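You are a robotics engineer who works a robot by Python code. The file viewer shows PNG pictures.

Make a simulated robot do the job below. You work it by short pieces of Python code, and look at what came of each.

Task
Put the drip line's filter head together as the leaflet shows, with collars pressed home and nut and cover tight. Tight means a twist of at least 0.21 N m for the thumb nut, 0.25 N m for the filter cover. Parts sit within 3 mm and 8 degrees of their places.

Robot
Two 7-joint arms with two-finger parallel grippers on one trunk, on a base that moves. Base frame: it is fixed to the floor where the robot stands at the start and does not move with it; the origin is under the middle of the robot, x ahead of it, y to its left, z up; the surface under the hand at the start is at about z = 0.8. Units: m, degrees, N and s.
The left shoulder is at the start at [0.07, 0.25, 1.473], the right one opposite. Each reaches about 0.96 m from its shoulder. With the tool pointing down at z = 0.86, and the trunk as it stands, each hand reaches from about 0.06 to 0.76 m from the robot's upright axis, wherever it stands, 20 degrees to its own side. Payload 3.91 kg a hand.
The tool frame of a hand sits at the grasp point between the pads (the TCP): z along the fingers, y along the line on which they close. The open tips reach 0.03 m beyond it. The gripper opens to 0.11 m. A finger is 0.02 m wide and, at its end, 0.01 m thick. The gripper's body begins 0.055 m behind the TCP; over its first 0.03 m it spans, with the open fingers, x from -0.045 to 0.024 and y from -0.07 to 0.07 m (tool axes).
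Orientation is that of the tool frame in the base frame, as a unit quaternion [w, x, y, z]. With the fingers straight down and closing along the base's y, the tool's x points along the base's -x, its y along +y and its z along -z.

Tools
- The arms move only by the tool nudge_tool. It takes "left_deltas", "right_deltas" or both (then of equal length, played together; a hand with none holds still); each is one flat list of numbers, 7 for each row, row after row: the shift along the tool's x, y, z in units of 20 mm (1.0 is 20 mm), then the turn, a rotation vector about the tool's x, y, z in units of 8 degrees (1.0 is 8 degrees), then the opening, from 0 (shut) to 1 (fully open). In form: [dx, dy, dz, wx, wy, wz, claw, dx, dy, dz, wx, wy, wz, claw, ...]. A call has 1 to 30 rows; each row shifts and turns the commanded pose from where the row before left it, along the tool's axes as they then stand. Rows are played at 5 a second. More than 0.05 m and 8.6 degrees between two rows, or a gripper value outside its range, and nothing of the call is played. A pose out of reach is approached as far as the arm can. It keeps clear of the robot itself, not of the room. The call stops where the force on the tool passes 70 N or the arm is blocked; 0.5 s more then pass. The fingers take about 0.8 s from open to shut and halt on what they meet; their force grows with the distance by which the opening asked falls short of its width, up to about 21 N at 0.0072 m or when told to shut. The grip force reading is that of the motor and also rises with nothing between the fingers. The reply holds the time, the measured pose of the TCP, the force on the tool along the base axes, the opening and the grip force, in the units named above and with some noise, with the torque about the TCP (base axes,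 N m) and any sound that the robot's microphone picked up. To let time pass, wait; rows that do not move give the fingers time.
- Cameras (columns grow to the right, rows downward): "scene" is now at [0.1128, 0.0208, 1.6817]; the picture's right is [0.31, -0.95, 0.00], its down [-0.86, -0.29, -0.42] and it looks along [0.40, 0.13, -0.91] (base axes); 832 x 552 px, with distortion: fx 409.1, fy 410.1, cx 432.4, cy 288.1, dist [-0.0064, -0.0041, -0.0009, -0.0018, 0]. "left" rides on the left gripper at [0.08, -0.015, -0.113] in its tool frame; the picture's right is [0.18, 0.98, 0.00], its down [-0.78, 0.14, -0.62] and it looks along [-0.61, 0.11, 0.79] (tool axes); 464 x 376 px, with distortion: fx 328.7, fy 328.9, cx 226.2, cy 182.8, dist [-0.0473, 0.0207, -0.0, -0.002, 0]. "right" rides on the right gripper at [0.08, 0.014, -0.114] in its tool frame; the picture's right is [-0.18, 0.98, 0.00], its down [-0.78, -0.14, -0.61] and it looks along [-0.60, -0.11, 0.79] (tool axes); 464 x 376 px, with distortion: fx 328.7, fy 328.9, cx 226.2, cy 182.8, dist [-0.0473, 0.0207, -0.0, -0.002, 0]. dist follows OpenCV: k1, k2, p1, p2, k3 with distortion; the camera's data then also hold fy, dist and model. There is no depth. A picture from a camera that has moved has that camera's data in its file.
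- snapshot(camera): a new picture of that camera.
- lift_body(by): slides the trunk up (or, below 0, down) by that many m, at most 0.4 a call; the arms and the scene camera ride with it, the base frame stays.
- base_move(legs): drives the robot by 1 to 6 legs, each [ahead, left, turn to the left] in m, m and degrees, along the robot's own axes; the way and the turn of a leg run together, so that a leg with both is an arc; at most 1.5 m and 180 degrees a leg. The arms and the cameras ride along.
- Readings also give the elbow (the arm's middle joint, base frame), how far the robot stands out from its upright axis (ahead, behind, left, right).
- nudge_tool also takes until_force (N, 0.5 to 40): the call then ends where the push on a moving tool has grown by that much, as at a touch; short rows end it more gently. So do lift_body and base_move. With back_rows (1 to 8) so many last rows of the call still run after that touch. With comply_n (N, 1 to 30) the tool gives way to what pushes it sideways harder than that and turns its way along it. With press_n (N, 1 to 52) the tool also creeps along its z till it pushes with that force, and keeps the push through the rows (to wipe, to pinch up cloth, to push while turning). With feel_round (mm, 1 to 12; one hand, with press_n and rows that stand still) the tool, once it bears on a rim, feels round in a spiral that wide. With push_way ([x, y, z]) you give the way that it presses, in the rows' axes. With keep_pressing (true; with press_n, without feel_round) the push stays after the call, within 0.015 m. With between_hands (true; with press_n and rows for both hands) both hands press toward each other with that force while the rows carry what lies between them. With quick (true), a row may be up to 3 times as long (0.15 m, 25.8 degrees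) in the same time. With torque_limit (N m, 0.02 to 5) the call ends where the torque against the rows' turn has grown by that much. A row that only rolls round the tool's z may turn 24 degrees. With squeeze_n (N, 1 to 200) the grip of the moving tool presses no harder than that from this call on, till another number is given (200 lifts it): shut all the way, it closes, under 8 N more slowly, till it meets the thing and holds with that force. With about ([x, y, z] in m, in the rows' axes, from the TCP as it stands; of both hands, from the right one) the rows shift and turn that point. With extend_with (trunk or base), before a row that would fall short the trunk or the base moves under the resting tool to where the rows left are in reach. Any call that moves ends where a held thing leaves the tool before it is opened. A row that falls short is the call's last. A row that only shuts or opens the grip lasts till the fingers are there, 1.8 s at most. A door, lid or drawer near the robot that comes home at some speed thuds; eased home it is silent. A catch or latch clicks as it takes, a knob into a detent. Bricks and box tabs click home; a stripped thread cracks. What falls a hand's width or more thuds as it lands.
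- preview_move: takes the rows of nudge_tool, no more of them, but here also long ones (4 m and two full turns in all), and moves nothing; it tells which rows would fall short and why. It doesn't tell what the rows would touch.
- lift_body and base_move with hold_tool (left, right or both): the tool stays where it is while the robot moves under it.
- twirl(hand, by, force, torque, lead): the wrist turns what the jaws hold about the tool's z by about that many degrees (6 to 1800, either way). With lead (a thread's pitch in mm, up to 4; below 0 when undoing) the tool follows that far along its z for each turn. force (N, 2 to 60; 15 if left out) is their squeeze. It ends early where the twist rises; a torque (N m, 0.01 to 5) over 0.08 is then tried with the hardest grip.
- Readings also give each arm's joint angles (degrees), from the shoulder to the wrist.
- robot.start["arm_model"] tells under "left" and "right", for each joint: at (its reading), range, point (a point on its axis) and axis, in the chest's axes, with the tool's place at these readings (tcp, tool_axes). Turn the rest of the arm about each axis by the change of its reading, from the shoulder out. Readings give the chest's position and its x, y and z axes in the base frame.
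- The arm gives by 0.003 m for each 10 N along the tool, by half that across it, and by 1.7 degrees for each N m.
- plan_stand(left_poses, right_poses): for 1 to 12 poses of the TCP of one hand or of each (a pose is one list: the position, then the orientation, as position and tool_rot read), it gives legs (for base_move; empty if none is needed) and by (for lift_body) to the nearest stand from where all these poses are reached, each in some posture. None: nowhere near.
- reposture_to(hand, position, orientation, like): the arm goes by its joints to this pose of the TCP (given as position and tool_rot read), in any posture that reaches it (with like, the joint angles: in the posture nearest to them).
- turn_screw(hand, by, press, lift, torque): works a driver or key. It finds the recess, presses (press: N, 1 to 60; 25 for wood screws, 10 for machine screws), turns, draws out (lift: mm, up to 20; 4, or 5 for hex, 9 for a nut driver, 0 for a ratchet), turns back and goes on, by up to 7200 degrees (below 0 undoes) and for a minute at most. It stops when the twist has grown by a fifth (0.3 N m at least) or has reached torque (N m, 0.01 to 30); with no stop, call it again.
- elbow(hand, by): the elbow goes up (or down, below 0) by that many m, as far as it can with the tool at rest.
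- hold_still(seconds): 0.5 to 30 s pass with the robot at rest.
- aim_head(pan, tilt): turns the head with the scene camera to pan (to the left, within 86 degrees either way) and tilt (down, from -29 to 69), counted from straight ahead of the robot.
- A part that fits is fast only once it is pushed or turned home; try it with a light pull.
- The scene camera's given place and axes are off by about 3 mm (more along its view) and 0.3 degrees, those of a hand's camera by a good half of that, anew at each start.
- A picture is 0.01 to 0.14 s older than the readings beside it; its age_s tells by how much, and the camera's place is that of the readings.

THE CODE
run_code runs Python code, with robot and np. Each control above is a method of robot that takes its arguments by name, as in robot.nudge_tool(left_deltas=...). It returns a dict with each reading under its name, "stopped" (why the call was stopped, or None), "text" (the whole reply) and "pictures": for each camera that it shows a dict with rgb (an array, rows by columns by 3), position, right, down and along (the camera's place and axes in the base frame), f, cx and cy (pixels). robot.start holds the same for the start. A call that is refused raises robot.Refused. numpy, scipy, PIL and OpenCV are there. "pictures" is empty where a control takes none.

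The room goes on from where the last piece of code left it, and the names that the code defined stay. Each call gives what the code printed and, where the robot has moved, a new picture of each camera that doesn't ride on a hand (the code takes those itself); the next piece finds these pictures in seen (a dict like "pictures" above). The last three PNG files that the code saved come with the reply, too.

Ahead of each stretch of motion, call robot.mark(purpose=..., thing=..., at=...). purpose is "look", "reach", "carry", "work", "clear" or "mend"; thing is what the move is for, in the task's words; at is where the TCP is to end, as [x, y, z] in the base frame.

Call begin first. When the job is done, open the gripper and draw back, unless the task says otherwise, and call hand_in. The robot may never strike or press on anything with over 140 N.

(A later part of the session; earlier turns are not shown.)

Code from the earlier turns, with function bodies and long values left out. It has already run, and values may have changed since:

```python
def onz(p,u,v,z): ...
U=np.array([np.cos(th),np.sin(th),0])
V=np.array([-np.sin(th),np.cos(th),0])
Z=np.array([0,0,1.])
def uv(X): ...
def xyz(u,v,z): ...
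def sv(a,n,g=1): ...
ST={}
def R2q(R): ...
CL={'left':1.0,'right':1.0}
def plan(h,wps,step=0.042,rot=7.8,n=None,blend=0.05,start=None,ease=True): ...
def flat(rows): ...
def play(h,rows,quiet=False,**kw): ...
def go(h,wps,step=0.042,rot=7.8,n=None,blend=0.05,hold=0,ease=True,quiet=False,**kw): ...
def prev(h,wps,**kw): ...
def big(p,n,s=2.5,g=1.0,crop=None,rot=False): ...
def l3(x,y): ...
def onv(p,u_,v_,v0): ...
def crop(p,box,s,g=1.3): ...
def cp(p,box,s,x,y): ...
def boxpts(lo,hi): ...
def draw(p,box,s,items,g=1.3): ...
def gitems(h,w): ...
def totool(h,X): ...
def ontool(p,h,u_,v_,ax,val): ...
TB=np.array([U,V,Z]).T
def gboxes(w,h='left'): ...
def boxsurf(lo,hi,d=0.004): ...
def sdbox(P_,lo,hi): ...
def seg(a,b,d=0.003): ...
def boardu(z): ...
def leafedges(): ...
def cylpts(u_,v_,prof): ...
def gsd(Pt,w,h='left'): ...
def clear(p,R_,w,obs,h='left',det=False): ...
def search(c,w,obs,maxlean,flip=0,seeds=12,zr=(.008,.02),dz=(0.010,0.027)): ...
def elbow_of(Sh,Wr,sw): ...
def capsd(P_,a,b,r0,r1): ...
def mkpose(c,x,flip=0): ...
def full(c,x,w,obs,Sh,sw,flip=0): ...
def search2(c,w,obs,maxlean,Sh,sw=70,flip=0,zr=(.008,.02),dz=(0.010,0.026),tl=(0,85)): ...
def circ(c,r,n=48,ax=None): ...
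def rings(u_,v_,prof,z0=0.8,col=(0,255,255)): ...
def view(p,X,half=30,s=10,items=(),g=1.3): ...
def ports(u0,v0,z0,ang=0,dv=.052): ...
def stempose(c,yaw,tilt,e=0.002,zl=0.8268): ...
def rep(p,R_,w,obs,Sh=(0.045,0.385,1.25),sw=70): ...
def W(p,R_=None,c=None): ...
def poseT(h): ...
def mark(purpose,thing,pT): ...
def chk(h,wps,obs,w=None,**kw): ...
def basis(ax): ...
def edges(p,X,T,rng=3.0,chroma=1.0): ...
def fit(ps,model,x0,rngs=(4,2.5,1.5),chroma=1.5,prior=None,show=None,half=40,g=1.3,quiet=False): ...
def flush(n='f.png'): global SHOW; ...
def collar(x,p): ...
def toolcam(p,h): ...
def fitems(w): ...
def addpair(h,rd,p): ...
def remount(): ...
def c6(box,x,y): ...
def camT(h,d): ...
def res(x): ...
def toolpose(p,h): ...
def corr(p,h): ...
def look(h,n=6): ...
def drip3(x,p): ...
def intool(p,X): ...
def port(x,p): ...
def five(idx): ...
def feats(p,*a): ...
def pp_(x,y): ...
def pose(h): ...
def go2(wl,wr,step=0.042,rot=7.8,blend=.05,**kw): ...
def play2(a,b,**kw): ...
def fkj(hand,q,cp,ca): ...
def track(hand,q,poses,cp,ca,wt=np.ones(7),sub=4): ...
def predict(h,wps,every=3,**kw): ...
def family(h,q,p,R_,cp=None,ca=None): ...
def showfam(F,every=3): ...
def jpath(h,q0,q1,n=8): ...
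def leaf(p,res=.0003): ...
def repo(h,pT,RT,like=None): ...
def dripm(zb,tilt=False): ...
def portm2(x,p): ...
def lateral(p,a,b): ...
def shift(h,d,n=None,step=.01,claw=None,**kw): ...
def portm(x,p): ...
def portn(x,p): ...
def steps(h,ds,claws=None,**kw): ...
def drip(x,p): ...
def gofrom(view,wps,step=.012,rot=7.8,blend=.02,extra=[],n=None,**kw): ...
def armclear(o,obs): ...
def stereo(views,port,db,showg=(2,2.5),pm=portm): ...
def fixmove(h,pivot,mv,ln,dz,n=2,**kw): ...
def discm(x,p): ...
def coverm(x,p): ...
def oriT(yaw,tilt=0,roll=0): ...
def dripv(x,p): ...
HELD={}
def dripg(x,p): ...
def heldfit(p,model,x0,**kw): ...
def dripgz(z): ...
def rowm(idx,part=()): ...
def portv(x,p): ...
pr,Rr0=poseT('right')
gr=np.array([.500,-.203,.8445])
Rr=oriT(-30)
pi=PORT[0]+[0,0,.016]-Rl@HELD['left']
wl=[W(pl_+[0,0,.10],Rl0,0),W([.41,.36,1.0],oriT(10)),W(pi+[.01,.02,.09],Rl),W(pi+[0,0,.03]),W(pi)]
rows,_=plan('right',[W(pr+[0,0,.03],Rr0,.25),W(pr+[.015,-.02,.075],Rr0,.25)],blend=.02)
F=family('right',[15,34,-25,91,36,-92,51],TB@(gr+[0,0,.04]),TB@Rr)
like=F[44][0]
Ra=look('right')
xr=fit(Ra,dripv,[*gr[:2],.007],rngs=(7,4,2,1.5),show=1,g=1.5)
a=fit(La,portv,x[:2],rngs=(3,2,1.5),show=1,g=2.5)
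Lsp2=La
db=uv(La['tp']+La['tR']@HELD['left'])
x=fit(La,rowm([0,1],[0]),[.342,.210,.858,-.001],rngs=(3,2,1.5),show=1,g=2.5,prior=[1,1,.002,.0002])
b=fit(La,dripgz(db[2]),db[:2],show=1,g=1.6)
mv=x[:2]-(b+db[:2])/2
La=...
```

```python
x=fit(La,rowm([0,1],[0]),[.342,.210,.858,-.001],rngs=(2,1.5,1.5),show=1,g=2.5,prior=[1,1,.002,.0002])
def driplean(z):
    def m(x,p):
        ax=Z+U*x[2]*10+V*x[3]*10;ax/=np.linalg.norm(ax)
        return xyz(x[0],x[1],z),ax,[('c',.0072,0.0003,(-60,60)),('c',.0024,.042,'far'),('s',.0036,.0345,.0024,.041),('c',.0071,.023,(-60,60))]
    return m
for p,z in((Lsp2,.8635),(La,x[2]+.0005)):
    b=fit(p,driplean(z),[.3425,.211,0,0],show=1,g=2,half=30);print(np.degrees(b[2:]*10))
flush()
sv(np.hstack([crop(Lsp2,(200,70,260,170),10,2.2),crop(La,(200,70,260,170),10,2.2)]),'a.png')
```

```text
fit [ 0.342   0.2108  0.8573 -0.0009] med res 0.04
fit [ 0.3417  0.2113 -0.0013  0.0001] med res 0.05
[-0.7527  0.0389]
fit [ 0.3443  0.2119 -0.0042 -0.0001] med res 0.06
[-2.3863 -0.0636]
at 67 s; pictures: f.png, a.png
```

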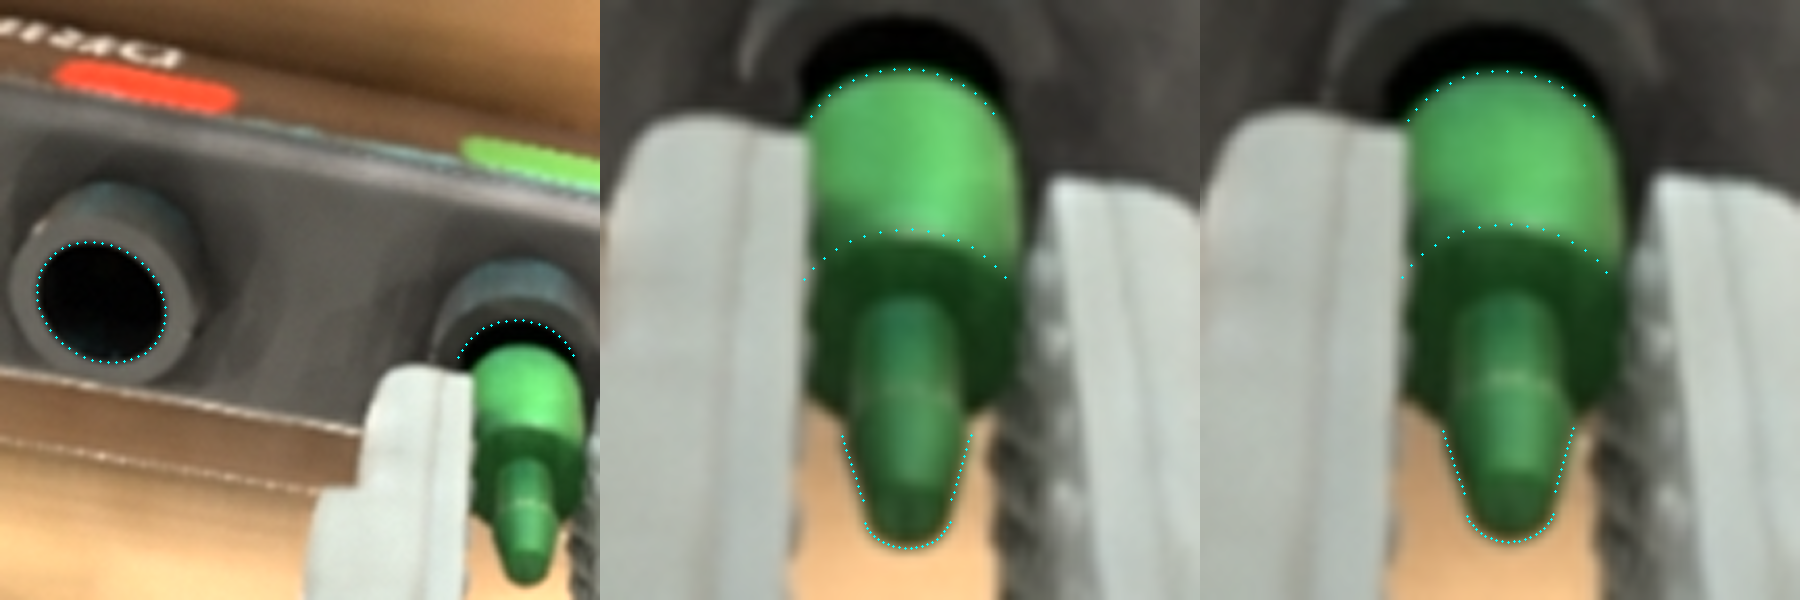

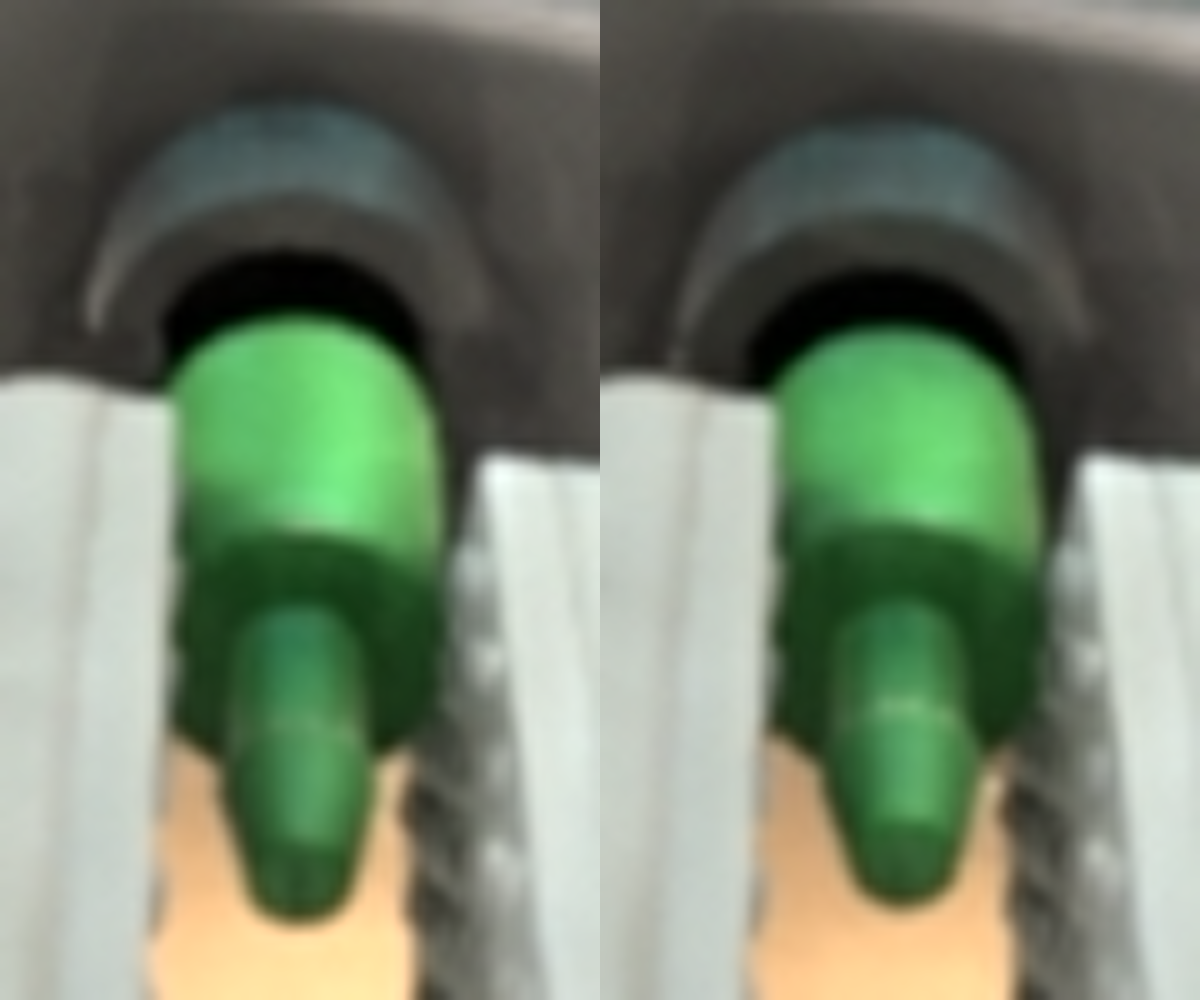

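```python
mark('mend','green dripper onto its port',pi-[0,0,.028])
r=fixmove('left',np.array([.3443,.2119,.858]),[-.0022,-.001],np.radians([-2.0,0]),.001,n=1)
La=look('left')
x=fit(La,rowm([0,1],[0]),[.342,.210,.858,-.001],rngs=(2,1.5,1.5),show=1,g=2.5,prior=[1,1,.002,.0002])
b=fit(La,driplean(x[2]+.0015),[.3425,.211,0,0],show=1,g=2,half=30);print(np.degrees(b[2:]*10),(x[:2]-b[:2])*1000);flush()
```

```text
t=67.8 stopped=None
 left uvz=[0.3434 0.2109 0.9067] tilt=2.2 F=[0.8, 0.5, 0.5] T=[-0.01, 0.04, 0.02] w=0.0134 g=20.9 q=[46.1, 30.5, -91.6, 112.0, 47.7, -83.1, 84.4]
  | left joints allow a turn about the tool's z of: [290.0, -150.0]
fit [ 0.3424  0.2104  0.8572 -0.0008] med res 0.03
fit [ 0.3428  0.2109 -0.0001 -0.0001] med res 0.05
[-0.0746 -0.0383] [-0.4926 -0.5352]
at 68 s; pictures: scene, f.png
```

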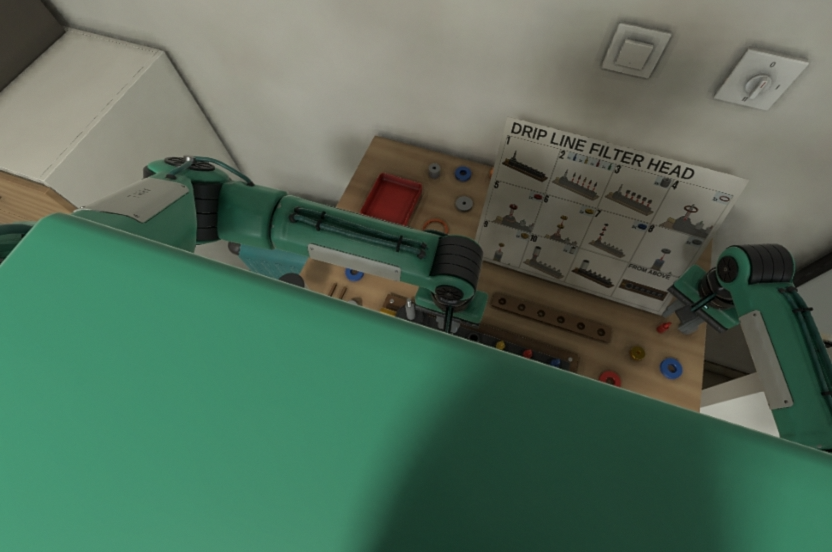

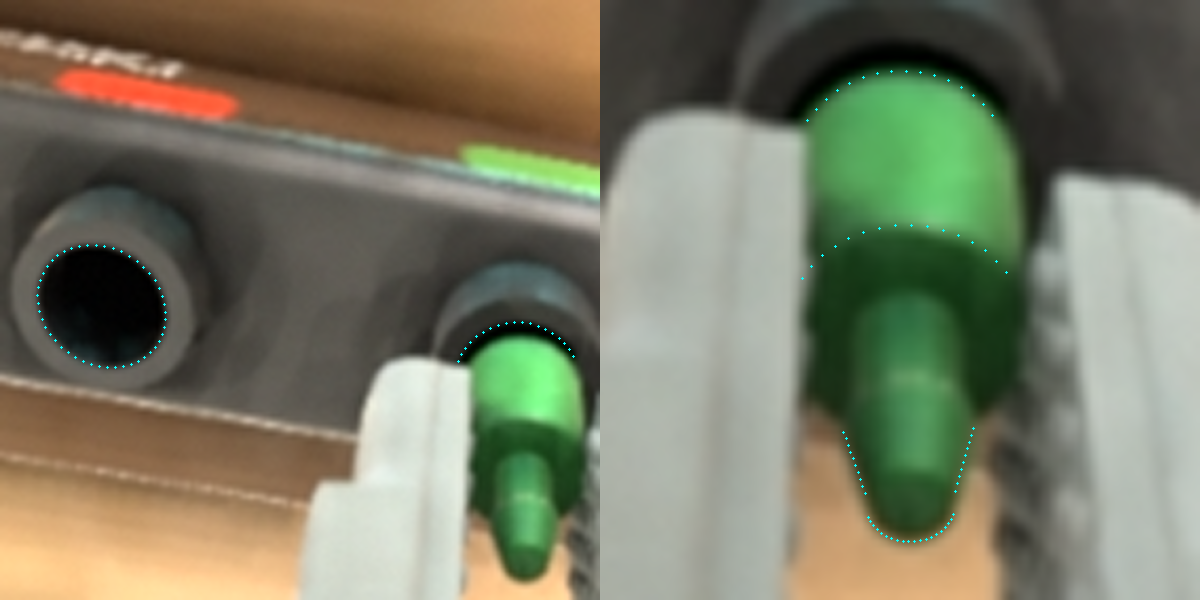

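```python
mark('carry','green dripper to its port',pi-[0,0,.028])
r=steps('left',[[-.0005,-.0006,-.0005]]+[[0,0,-.003]]*4+[[0,0,-.002]]*3,until_force=4)
La=look('left');print(uv(La['tp']+La['tR']@HELD['left']));big(La,'l.png',3,1.5,(0,0,464,240))
```

```text
t=69.8 stopped=stopped in row 7 (left hand): the force on the tool changed by as much as was asked; the commanded pose now lies on the row's line, as far along as the tool got
 left uvz=[0.3426 0.2104 0.8922] tilt=2.1 F=[-0.7, 0.8, 0.9] T=[0.01, -0.02, 0.01] w=0.0134 g=20.9 q=[45.1, 30.1, -92.0, 110.3, 46.5, -82.0, 84.0]
  | left joints allow a turn about the tool's z of: [290.0, -150.0]
  | stopped in row 7 (left hand): the force on the tool changed by as much as was asked; the commanded pose now lies on the row's line, as far along as the tool got
[0.3398 0.2097 0.8461]
at 70 s; pictures: scene, l.png
```

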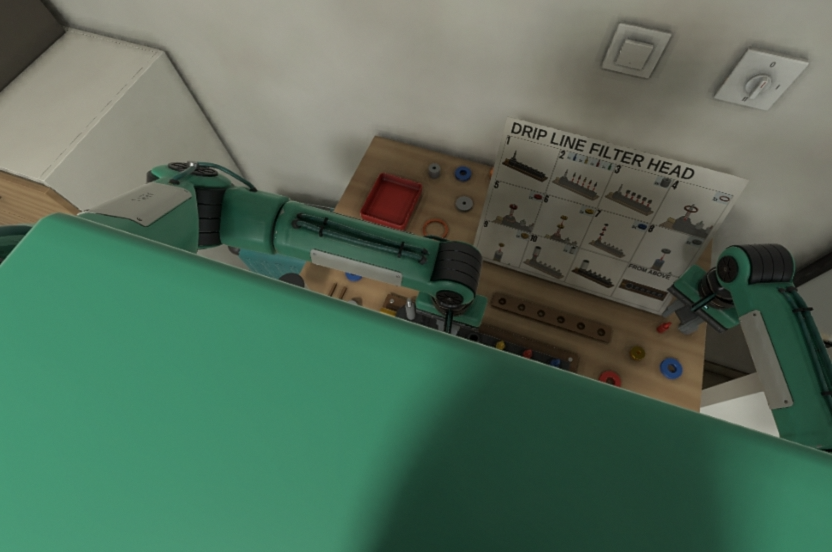

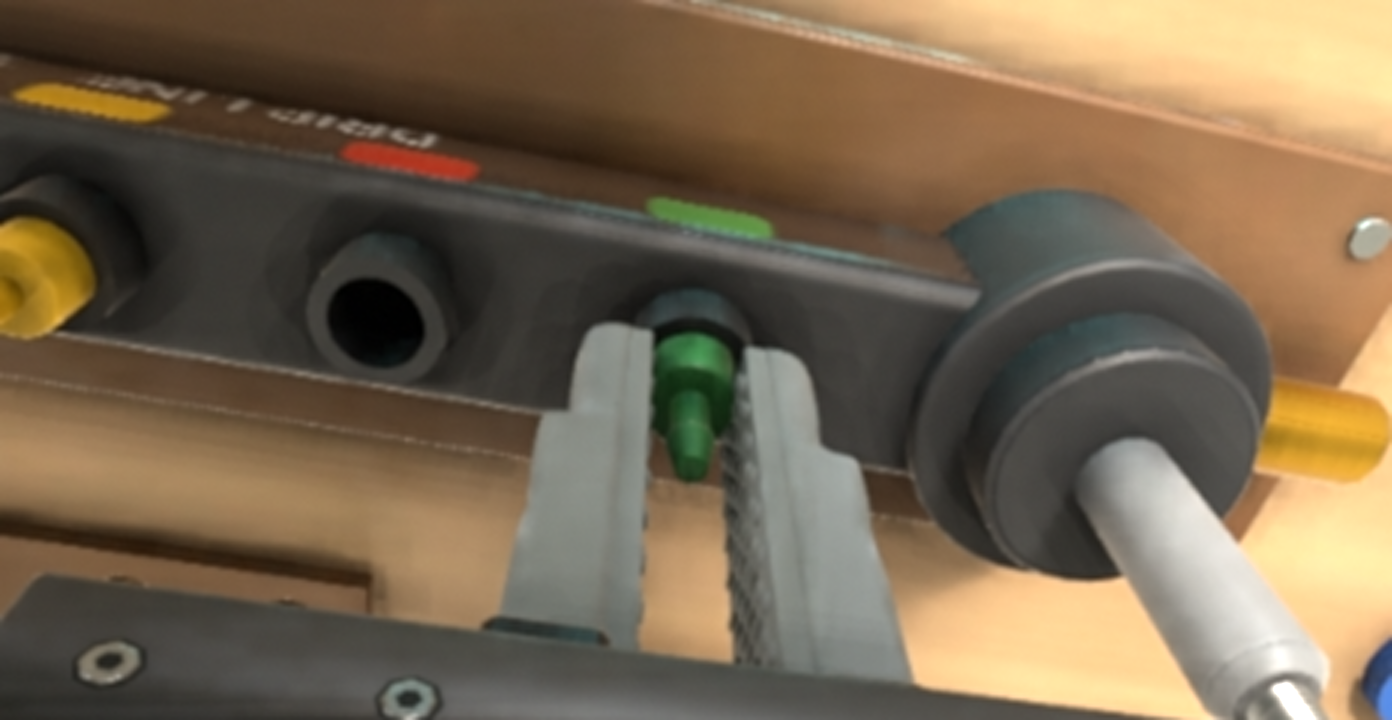

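```python
Ra=look('right');xr=fit(Ra,dripv,xr,rngs=(4,2,1.5))
gr=np.array([*xr[:2],.8445]);Rr=oriT(-30)
mark('reach','second red dripper',gr)
b,_=plan('right',[W(gr,Rr,.25)],n=4,start=(Ra['tp'],Ra['tR']))
pl_,Rl0=poseT('left')
a=[[0,0,0,0,0,0,.15],[0,0,0,0,0,0,.27],[0,0,0,0,0,0,.27],[0,0,-.5,0,0,0,.27],[0,0,-1.2,0,0,0,.27]]
r=play2(a,b+[[0]*7])
Ra=look('right')
y=fit(Ra,dripg,uv(Ra['tp'])[:2],rngs=(4,2,1.5),show=1,g=1.5);HELD['right']=intool(Ra,xyz(y[0],y[1],.8));print(HELD['right']*1000);flush()
```

```text
fit [ 0.4987 -0.2028  0.007 ] med res 0.09
t=71.3 stopped=None
 left uvz=[0.3448 0.2105 0.9249] tilt=2.1 F=[-0.6, -0.6, -0.5] T=[0.02, 0.02, 0.01] w=0.0291 g=0.1 q=[46.8, 30.8, -90.2, 114.1, 48.9, -85.5, 84.9]
 right uvz=[ 0.4986 -0.2019  0.8458] tilt=0.2 F=[0.8, -1.3, 1.4] T=[0.01, 0.02, -0.01] w=0.0134 g=21.0 q=[13.7, 31.9, -25.2, 87.1, 34.4, -87.3, 49.5]
  | left joints allow a turn about the tool's z of: [290.0, -150.0]
  | right joints allow a turn about the tool's z of: [160.0, -240.0]
elbows [0.3022 0.5759 1.1595] [ 0.1423 -0.315   1.071 ]
fit [ 0.4979 -0.2017] med res 0.00
[ 0.4141 -0.0662 45.1031]
at 71 s; pictures: scene, f.png
```

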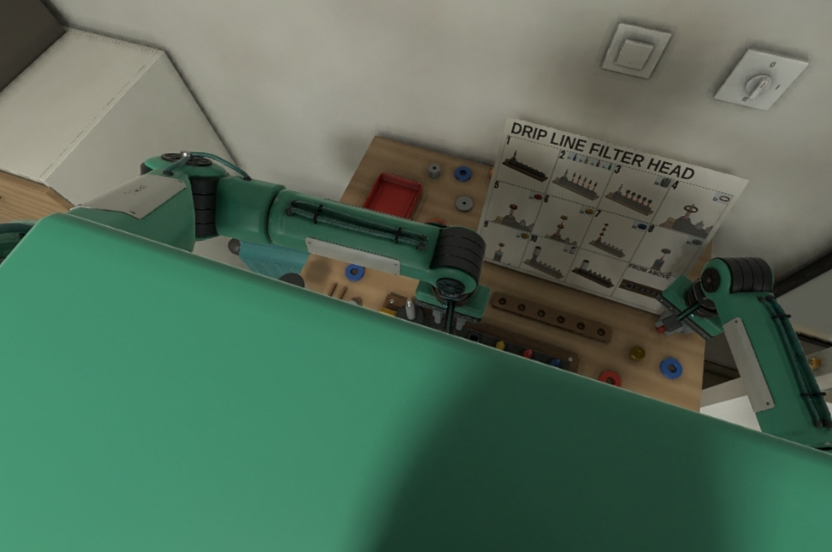

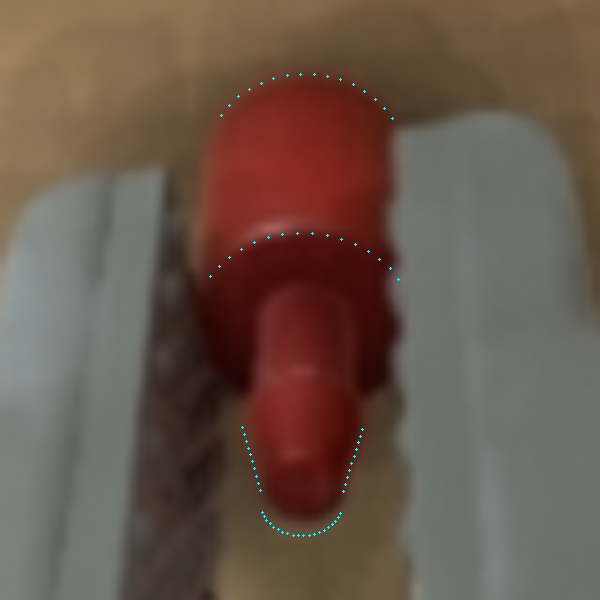

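```python
PORT=[np.array([.3421-.00088*i,.2107-.052*i,.8572]) for i in range(5)];PZ=.8572
pr,Rr0=poseT('right');pl_,Rl0=poseT('left')
Rr=oriT(0);pi=PORT[1]+[0,0,.016]-Rr@HELD['right']
wr=[W(pr+[-.005,.005,.08],Rr0,0),W([.43,-.02,.96],oriT(-15)),W(pi+[.02,-.025,.05],Rr),W(pi+[0,0,.028]),W(pi)]
gl=np.array([.3405,.421,.839]);Rl=oriT(0)
wl=[W(pl_+[0,.0,.085],Rl,.3),W(gl+[0,0,.17],Rl,.4),W(gl+[0,0,.04],Rl,.4)]
o=predict('right',wr+[W(pi-[0,0,.028])]);armclear(o,['door','leaf'])
o=predict('left',wl+[W(gl)]);armclear(o,['cover','spindle']);chk('left',wl+[W(gl)],['cover','spindle'])
def prev2(wl,wr,**kw):
    n=max(len(plan('left',wl,**kw)[0]),len(plan('right',wr,**kw)[0]))
    print(n,robot.preview_move(left_deltas=flat(plan('left',wl,n=n)[0][:30]),right_deltas=flat(plan('right',wr,n=n)[0][:30]))['text'])
prev2(wl,wr)
```

```text
0 [ 14.  32. -25.  89.  35. -90.  51.] elbow [ 0.147 -0.32   1.074] wrist [ 0.498 -0.201  1.058]
3 [  15.   31.  -28.  104.   35. -102.   56.] elbow [ 0.152 -0.311  1.07 ] wrist [ 0.469 -0.127  1.129]
6 [  17.   23.  -38.  111.   30. -108.   59.] elbow [ 0.167 -0.259  1.049] wrist [ 0.426 -0.013  1.149]
9 [  18.   13.  -50.  112.   24. -112.   61.] elbow [ 0.181 -0.19   1.034] wrist [0.377 0.099 1.156]
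12 [  16.    9.  -58.  104.   19. -105.   62.] elbow [ 0.163 -0.157  1.022] wrist [0.342 0.159 1.097]
13 [  15.    9.  -59.  102.   18. -102.   61.] elbow [ 0.16  -0.159  1.021] wrist [0.342 0.159 1.08 ]
arm clearance {'door': 55, 'leaf': 121}
0 [ 48.  31. -89. 116.  50. -87.  85.] elbow [0.306 0.577 1.169] wrist [0.35  0.21  1.137]
3 [ 52.  44. -86. 128.  55. -89.  83.] elbow [0.282 0.648 1.218] wrist [0.343 0.283 1.2  ]
6 [ 50.  63. -85. 130.  56. -78.  69.] elbow [0.197 0.733 1.278] wrist [0.341 0.403 1.191]
9 [ 42.  59. -90. 116.  47. -66.  66.] elbow [0.192 0.719 1.239] wrist [0.34  0.421 1.075]
11 [ 39.  56. -91. 109.  45. -62.  66.] elbow [0.196 0.706 1.217] wrist [0.34  0.421 1.029]
arm clearance {'cover': 99, 'spindle': 117}
clearance {'table': 9.0, 'cover': 17.0, 'spindle': 39.4}
14 every row is in reach
at 71 s; pictures: scene
```

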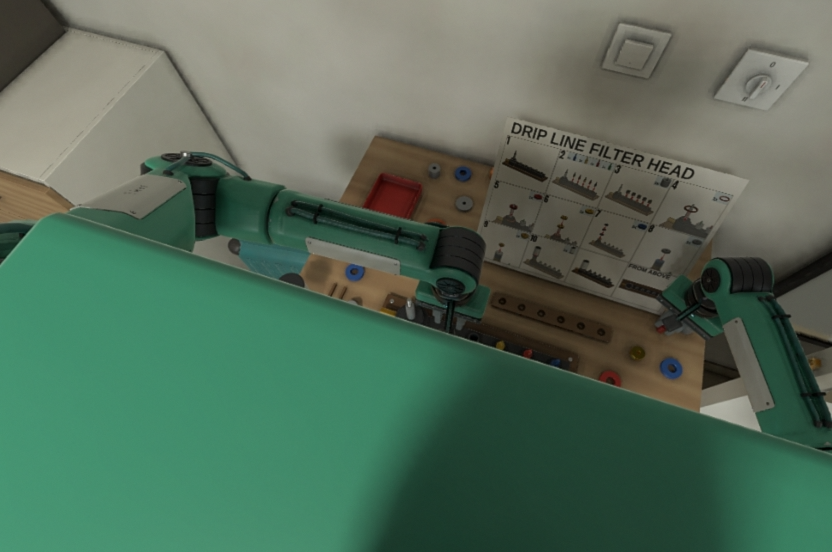

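```python
mark('carry','second red dripper to its port',pi-[0,0,.028])
r=go2(wl,wr)
La=look('left');Ra=look('right')
def bosses(idx,arc=(-65,65)):
    def m(x,p): return [(xyz(x[0]-i*.00088,x[1]-i*.052,PZ),Z,[('c',.011,-.012,arc)]) for i in idx]
    return m
db=uv(Ra['tp']+Ra['tR']@HELD['right']);print(db)
a=fit(Ra,portv,PORT[1][:2],rngs=(6,3,1.5),show=1,g=2.5)
b=fit(Ra,driplean(db[2]),[db[0],db[1],-.002,0],show=1,g=2,half=30);print(np.degrees(b[2:]*10),(a[:2]-b[:2])*1000)
def collarv(x,p): return xyz(x[0],x[1],.8),Z,[('c',x[2],0,(-60,60)),('c',x[2],x[3],'all'),('c',x[4],x[3],'all')]
xc=fit(La,collarv,[*gl[:2],.014,.0225,.0039],rngs=(7,4,2,1.5),show=1,g=1.3)
flush();big(La,'l.png',2,1.2,(0,0,464,240));big(Ra,'r.png',3,1.8,(0,0,464,240))
```

```text
t=75.2 stopped=None
 left uvz=[0.3422 0.4202 0.881 ] tilt=0.0 F=[-0.2, -1.0, 0.2] T=[0.02, 0.02, 0.0] w=0.0432 g=0.1 q=[41.0, 58.3, -89.3, 115.4, 46.3, -66.3, 66.4]
 right uvz=[0.3409 0.1599 0.9174] tilt=0.1 F=[-1.3, -0.2, 0.2] T=[0.0, 0.0, -0.03] w=0.0134 g=20.7 q=[15.3, 8.8, -57.5, 106.0, 18.3, -106.0, 61.7]
  | left joints allow a turn about the tool's z of: [260.0, -180.0]
  | right joints allow a turn about the tool's z of: [90.0, -290.0]
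elbows [0.1927 0.7179 1.2337] [ 0.1618 -0.1573  1.0258]
[0.3408 0.1603 0.8727]
fit [0.341  0.1596] med res 0.09
fit [ 0.3407  0.1605 -0.0028  0.0003] med res 0.05
[-1.5937  0.1566] [ 0.3388 -0.8517]
fit [0.345  0.4201 0.0161 0.0004 0.0048] med res 0.05
at 75 s; pictures: scene, f.png, l.png, r.png
```

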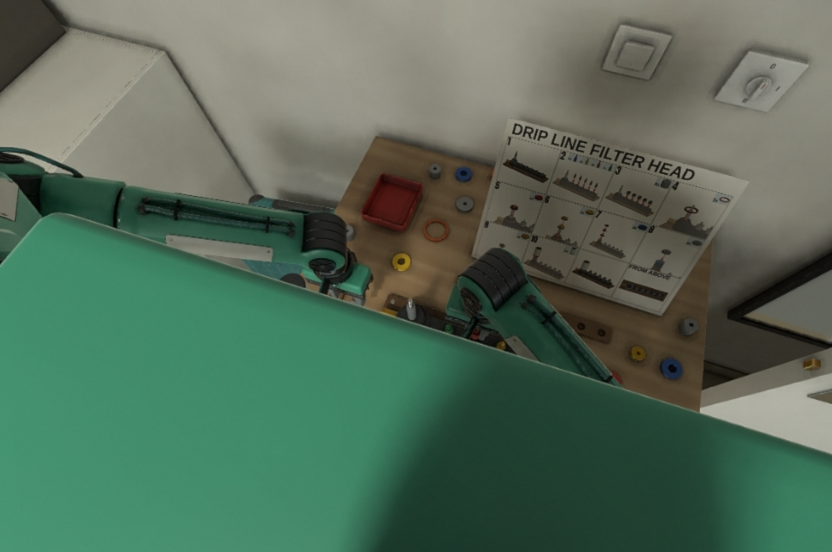

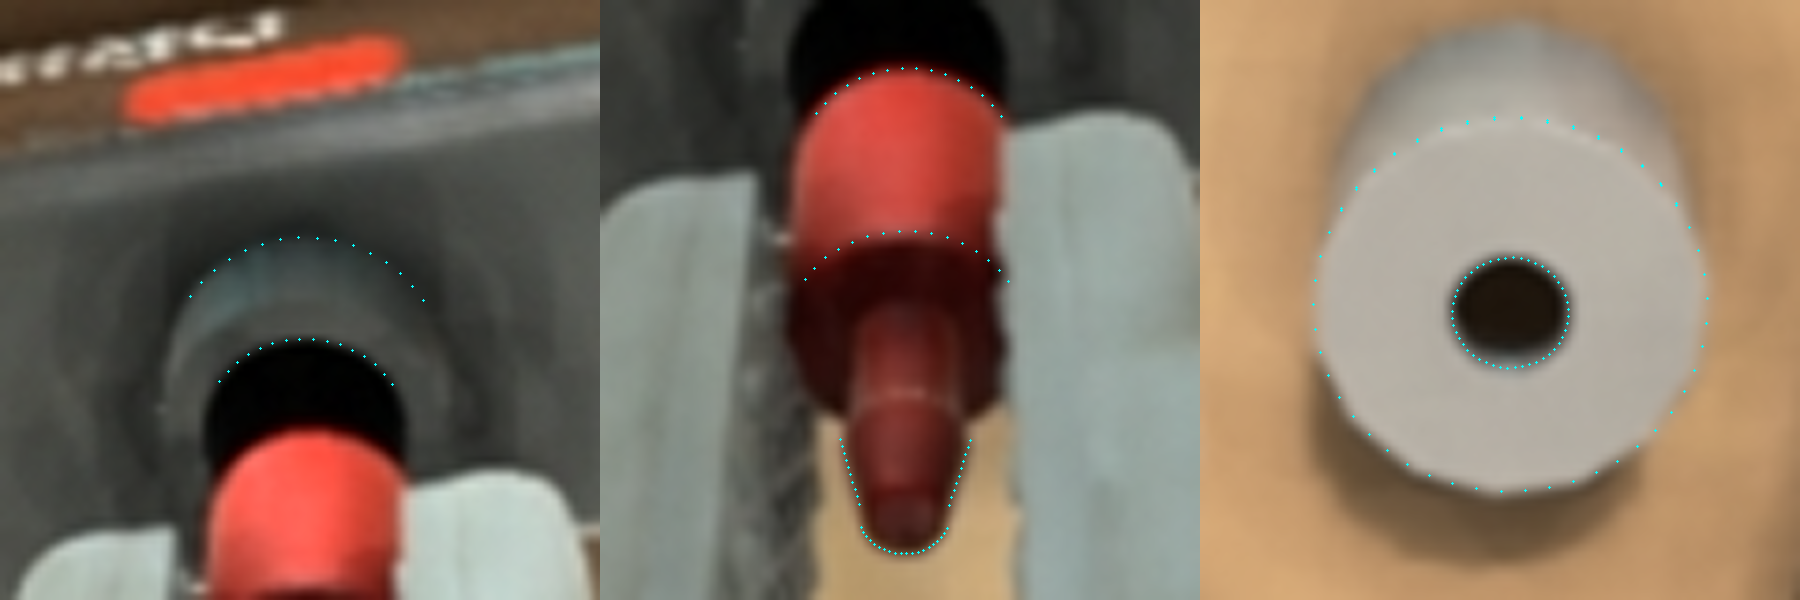

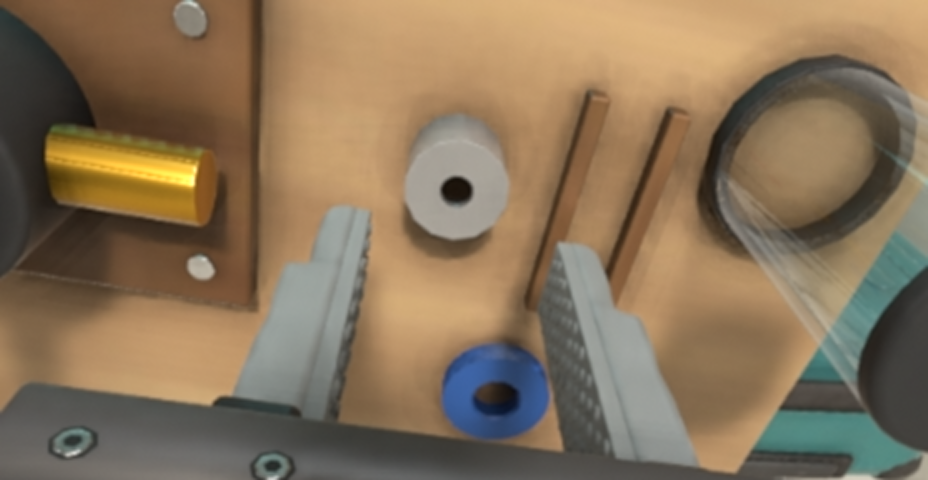

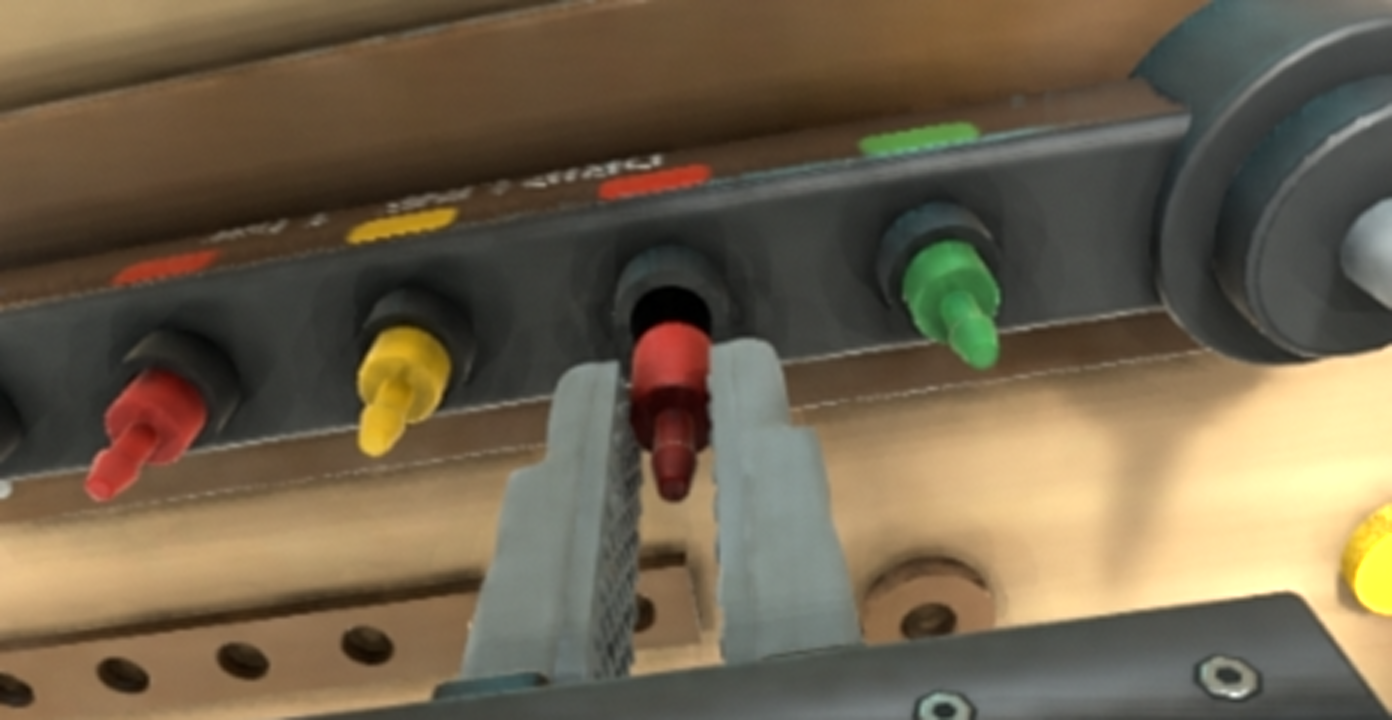

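```python
r=fixmove('right',np.array([b[0],b[1],db[2]]),[0,-.00085],np.radians([-1.0,0]),-.0125,n=3)
Ra=look('right');db=uv(Ra['tp']+Ra['tR']@HELD['right']);print(db)
def portv(x,p): return xyz(x[0],x[1],PZ),Z,[('c',.0078,0,(-50,50)),('c',.011,-.012,(-60,60))]
a=fit(Ra,portv,PORT[1][:2],rngs=(2.5,1.5,1),show=1,g=2.5)
b=fit(Ra,driplean(db[2]),[db[0],db[1],0,0],rngs=(2,1.5),show=1,g=2,half=30);mv=a[:2]-b[:2];print(np.degrees(b[2:]*10),mv*1000);flush()
if np.abs(mv).max()<.0015:
    r=steps('right',[[mv[0]-.0002,mv[1],-.001]]+[[0,0,-.003]]*4+[[0,0,-.002]]*3,until_force=4)
    Ra=look('right');print(uv(Ra['tp']+Ra['tR']@HELD['right']));big(Ra,'r.png',3,1.8,(0,0,464,240))
```

```text
t=76.1 stopped=None
 right uvz=[0.3418 0.1578 0.9045] tilt=0.6 F=[0.4, 0.0, 0.3] T=[-0.01, -0.01, -0.01] w=0.0134 g=20.9 q=[15.0, 8.9, -57.5, 104.2, 18.2, -104.5, 61.2]
  | right joints allow a turn about the tool's z of: [100.0, -290.0]
[0.3413 0.1577 0.8599]
fit [0.3408 0.1585] med res 0.04
fit [ 0.3413  0.1578 -0.0019  0.0009] med res 0.05
[-1.0806  0.5404] [-0.4375  0.704 ]
t=77.9 stopped=stopped in row 6 (right hand): the force on the tool changed by as much as was asked; the commanded pose now lies on the row's line, as far along as the tool got
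 right uvz=[0.342  0.1584 0.8933] tilt=0.8 F=[-1.0, -0.2, 0.5] T=[-0.01, 0.06, 0.02] w=0.0134 g=21.4 q=[14.6, 8.9, -57.7, 102.7, 18.0, -102.9, 60.8]
  | right joints allow a turn about the tool's z of: [100.0, -290.0]
  | stopped in row 6 (right hand): the force on the tool changed by as much as was asked; the commanded pose now lies on the row's line, as far along as the tool got
[0.3415 0.1585 0.8481]
at 78 s; pictures: scene, f.png, r.png
```

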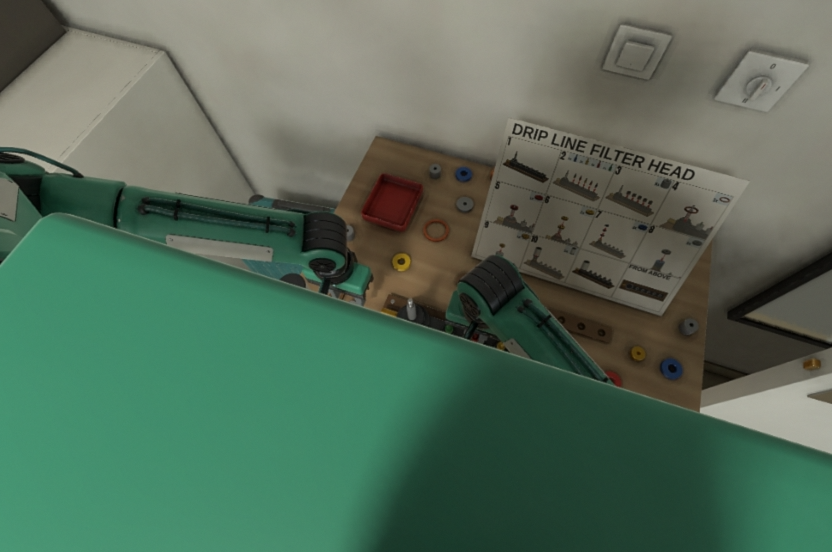

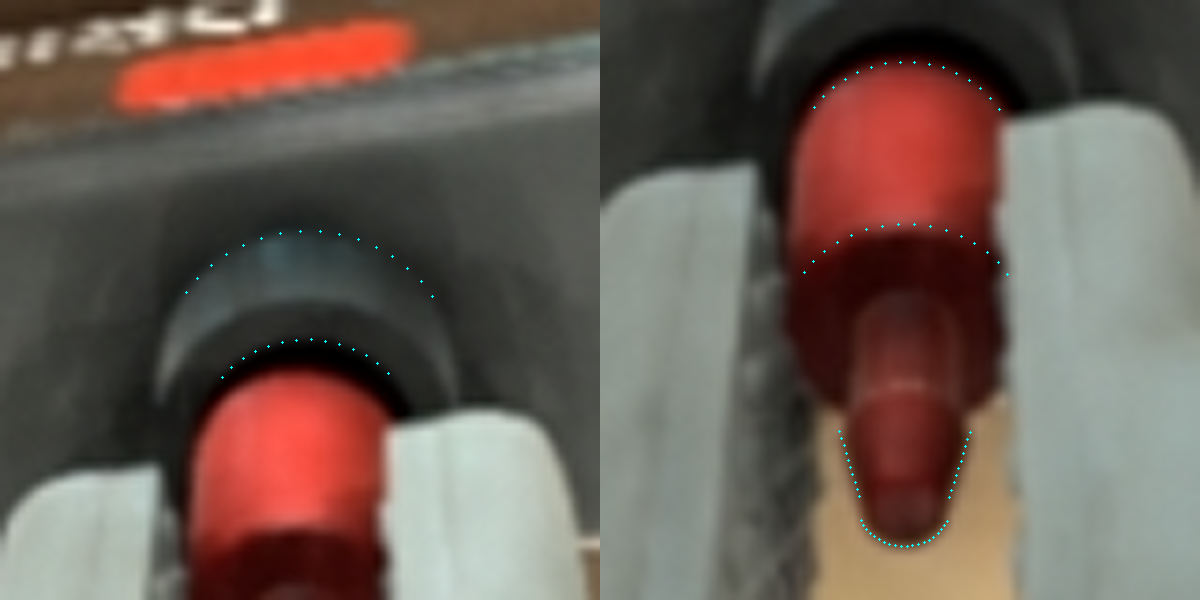

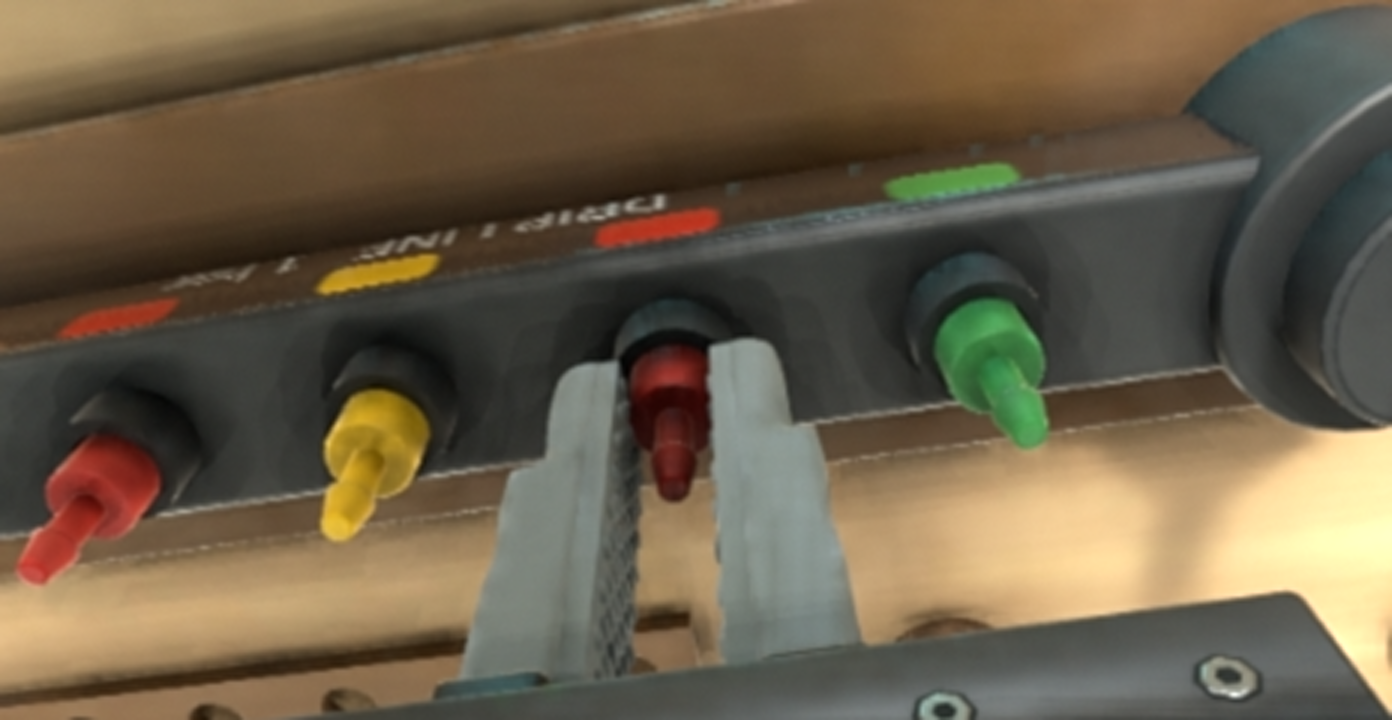

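```python
def collarv(x,p): return xyz(x[0],x[1],.8),Z,[('c',.014,0,(-50,50)),('c',.014,.0225,'all'),('c',.004,.0225,'all')]
def guess(p,px,py,z,s=2): return uv(onz(p,(px+.5)/s-.5,(py+.5)/s-.5,z))[:2]
xc=fit(La,collarv,guess(La,456,190,.8225),show=1,g=1.3);flush()
pr,Rr0=poseT('right')
gr=np.array([.521,-.248,.839]);Rr=oriT(15)
wr=[W(pr+[0,0,.06],oriT(0),.3),W([.42,-.05,.96],oriT(8),.4),W(gr+[-.01,.02,.09],Rr),W(gr+[0,0,.04],Rr,.4)]
o=predict('right',wr+[W(gr)]);armclear(o,['door','leaf']);CL['right']=.3;chk('right',wr+[W(gr)],['nut','door']);CL['right']=0
prev('right',wr)
```

```text
fit [0.3356 0.4181] med res 0.01
0 [  16.    9.  -57.  105.   19. -106.   61.] elbow [ 0.161 -0.154  1.025] wrist [0.344 0.159 1.106]
3 [  18.   19.  -50.  113.   27. -109.   53.] elbow [ 0.173 -0.224  1.043] wrist [0.376 0.068 1.146]
6 [  18.   32.  -41.  113.   37. -103.   40.] elbow [ 0.167 -0.309  1.08 ] wrist [ 0.42  -0.047  1.148]
9 [ 20.  41. -36. 103.  44. -94.  23.] elbow [ 0.166 -0.361  1.118] wrist [ 0.475 -0.157  1.131]
12 [ 22.  42. -35.  85.  47. -84.   7.] elbow [ 0.174 -0.369  1.129] wrist [ 0.519 -0.245  1.076]
14 [ 22.  39. -37.  78.  45. -79.   4.] elbow [ 0.177 -0.354  1.116] wrist [ 0.521 -0.248  1.029]
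arm clearance {'door': 3, 'leaf': 95}
clearance {'table': 9.0, 'leaf': 24.4}
14 rows: every row is in reach
at 78 s; pictures: scene, f.png
```

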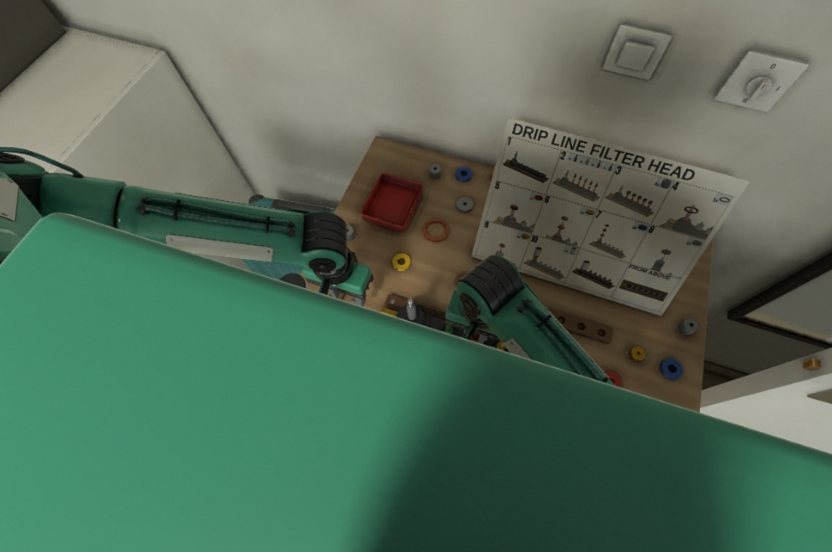

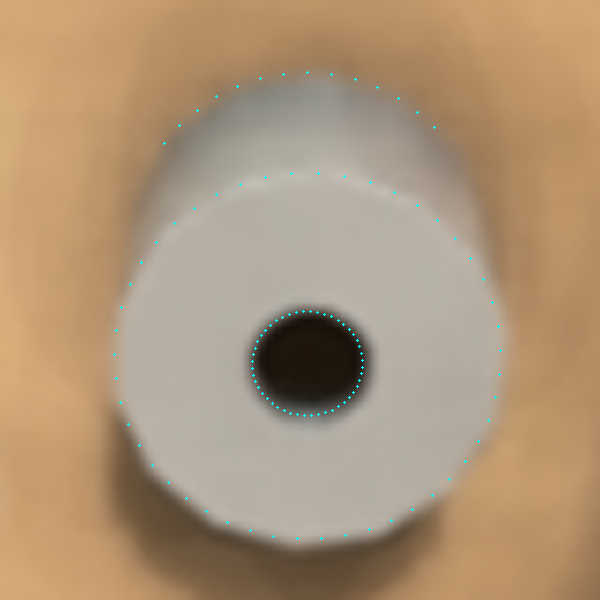

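```python
def collarv(x,p): return xyz(x[0],x[1],.8),Z,[('c',.0141,0,(-50,50)),('c',.0141,.0225,'all'),('c',.0042,.0225,'all')]
La=look('left');xc=fit(La,collarv,xc)
gl=np.array([*xc,.8385]);Rl=oriT(0)
mark('reach','first collar',gl)
a,_=plan('left',[W(gl,Rl,.4)],n=5,start=(La['tp'],La['tR']))
b,_=plan('right',[W(pr+[0,0,.04],oriT(0),.3),W(pr+[.02,-.03,.075],oriT(0),.3)],blend=.02,n=4)
for w_ in b: w_[6]=.3
r=play2(a+[[0]*7],[[0,0,0,0,0,0,.22],[0,0,0,0,0,0,.3]]+b[:3]+[b[3][:6]+[.4]])
La=look('left');Ra=look('right')
def collarg(z): return lambda x,p:(xyz(x[0],x[1],z),Z,[('c',.0141,0,(-45,45)),('c',.0141,.0225,[(-45,45),(140,220)]),('c',.0042,.0225,'all')])
y=fit(La,collarg(.8),uv(La['tp'])[:2],show=1,g=1.3);HELD['left']=intool(La,xyz(y[0],y[1],.8));print(HELD['left']*1000);flush()
big(Ra,'r.png',3,1.8,(0,0,464,240))
F=family('right',[22,42,-35,85,47,-84,7],TB@(gr+[0,0,.04]),TB@Rr)
for i,(q,pts,m) in enumerate(F):
    if m>0 and i%2==0 and pts[3][2]<1.12 and q[1]>0: print(i,np.round(q),'elbow',np.round(pts[3],3),'margin %.0f'%m,end=' ');armclear([(q,pts)],['door'])
```

```text
fit [0.3358 0.4183] med res 0.06
t=79.7 stopped=None
 left uvz=[0.336  0.4178 0.839 ] tilt=0.1 F=[-0.6, 0.7, 0.9] T=[0.02, -0.02, 0.0] w=0.0272 g=21.0 q=[37.7, 55.5, -90.0, 110.2, 43.4, -62.8, 66.4]
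 right uvz=[0.3608 0.1293 0.9666] tilt=0.1 F=[1.2, 0.4, 0.0] T=[-0.03, 0.01, -0.03] w=0.0443 g=0.0 q=[17.5, 10.6, -52.9, 112.0, 22.1, -112.7, 59.7]
  | left joints allow a turn about the tool's z of: [270.0, -180.0]
  | right joints allow a turn about the tool's z of: [120.0, -280.0]
elbows [0.1904 0.7077 1.2127] [ 0.1758 -0.1697  1.0309]
fit [0.3366 0.4186] med res 0.18
[-0.0248  0.0671 39.4498]
46 [ 19.  38. -29.  84.  42. -86.   3.] elbow [ 0.167 -0.35   1.109] margin 29 arm clearance {'door': 10}
48 [ 17.  34. -22.  84.  38. -89.  -0.] elbow [ 0.16  -0.33   1.091] margin 26 arm clearance {'door': 18}
50 [ 15.  30. -16.  84.  33. -92.  -4.] elbow [ 0.155 -0.308  1.075] margin 23 arm clearance {'door': 28}
52 [ 14.  26. -11.  84.  28. -94.  -8.] elbow [ 0.152 -0.283  1.06 ] margin 21 arm clearance {'door': 38}
54 [ 14.  22.  -5.  84.  23. -96. -12.] elbow [ 0.151 -0.257  1.048] margin 19 arm clearance {'door': 48}
56 [ 13.  17.   0.  84.  17. -98. -17.] elbow [ 0.152 -0.23   1.039] margin 17 arm clearance {'door': 57}
58 [ 14.  13.   5.  84.  12. -99. -22.] elbow [ 0.155 -0.202  1.032] margin 16 arm clearance {'door': 64}
60 [  14.    9.   10.   84.    6. -100.  -26.] elbow [ 0.16  -0.174  1.027] margin 15 arm clearance {'door': 70}
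62 [  15.    4.   15.   84.    0. -100.  -31.] elbow [ 0.167 -0.147  1.026] margin 15 arm clearance {'door': 76}
64 [  17.    0.   21.   84.   -6. -100.  -36.] elbow [ 0.176 -0.12   1.027] margin 15 arm clearance {'door': 81}
at 80 s; pictures: scene, f.png, r.png
```

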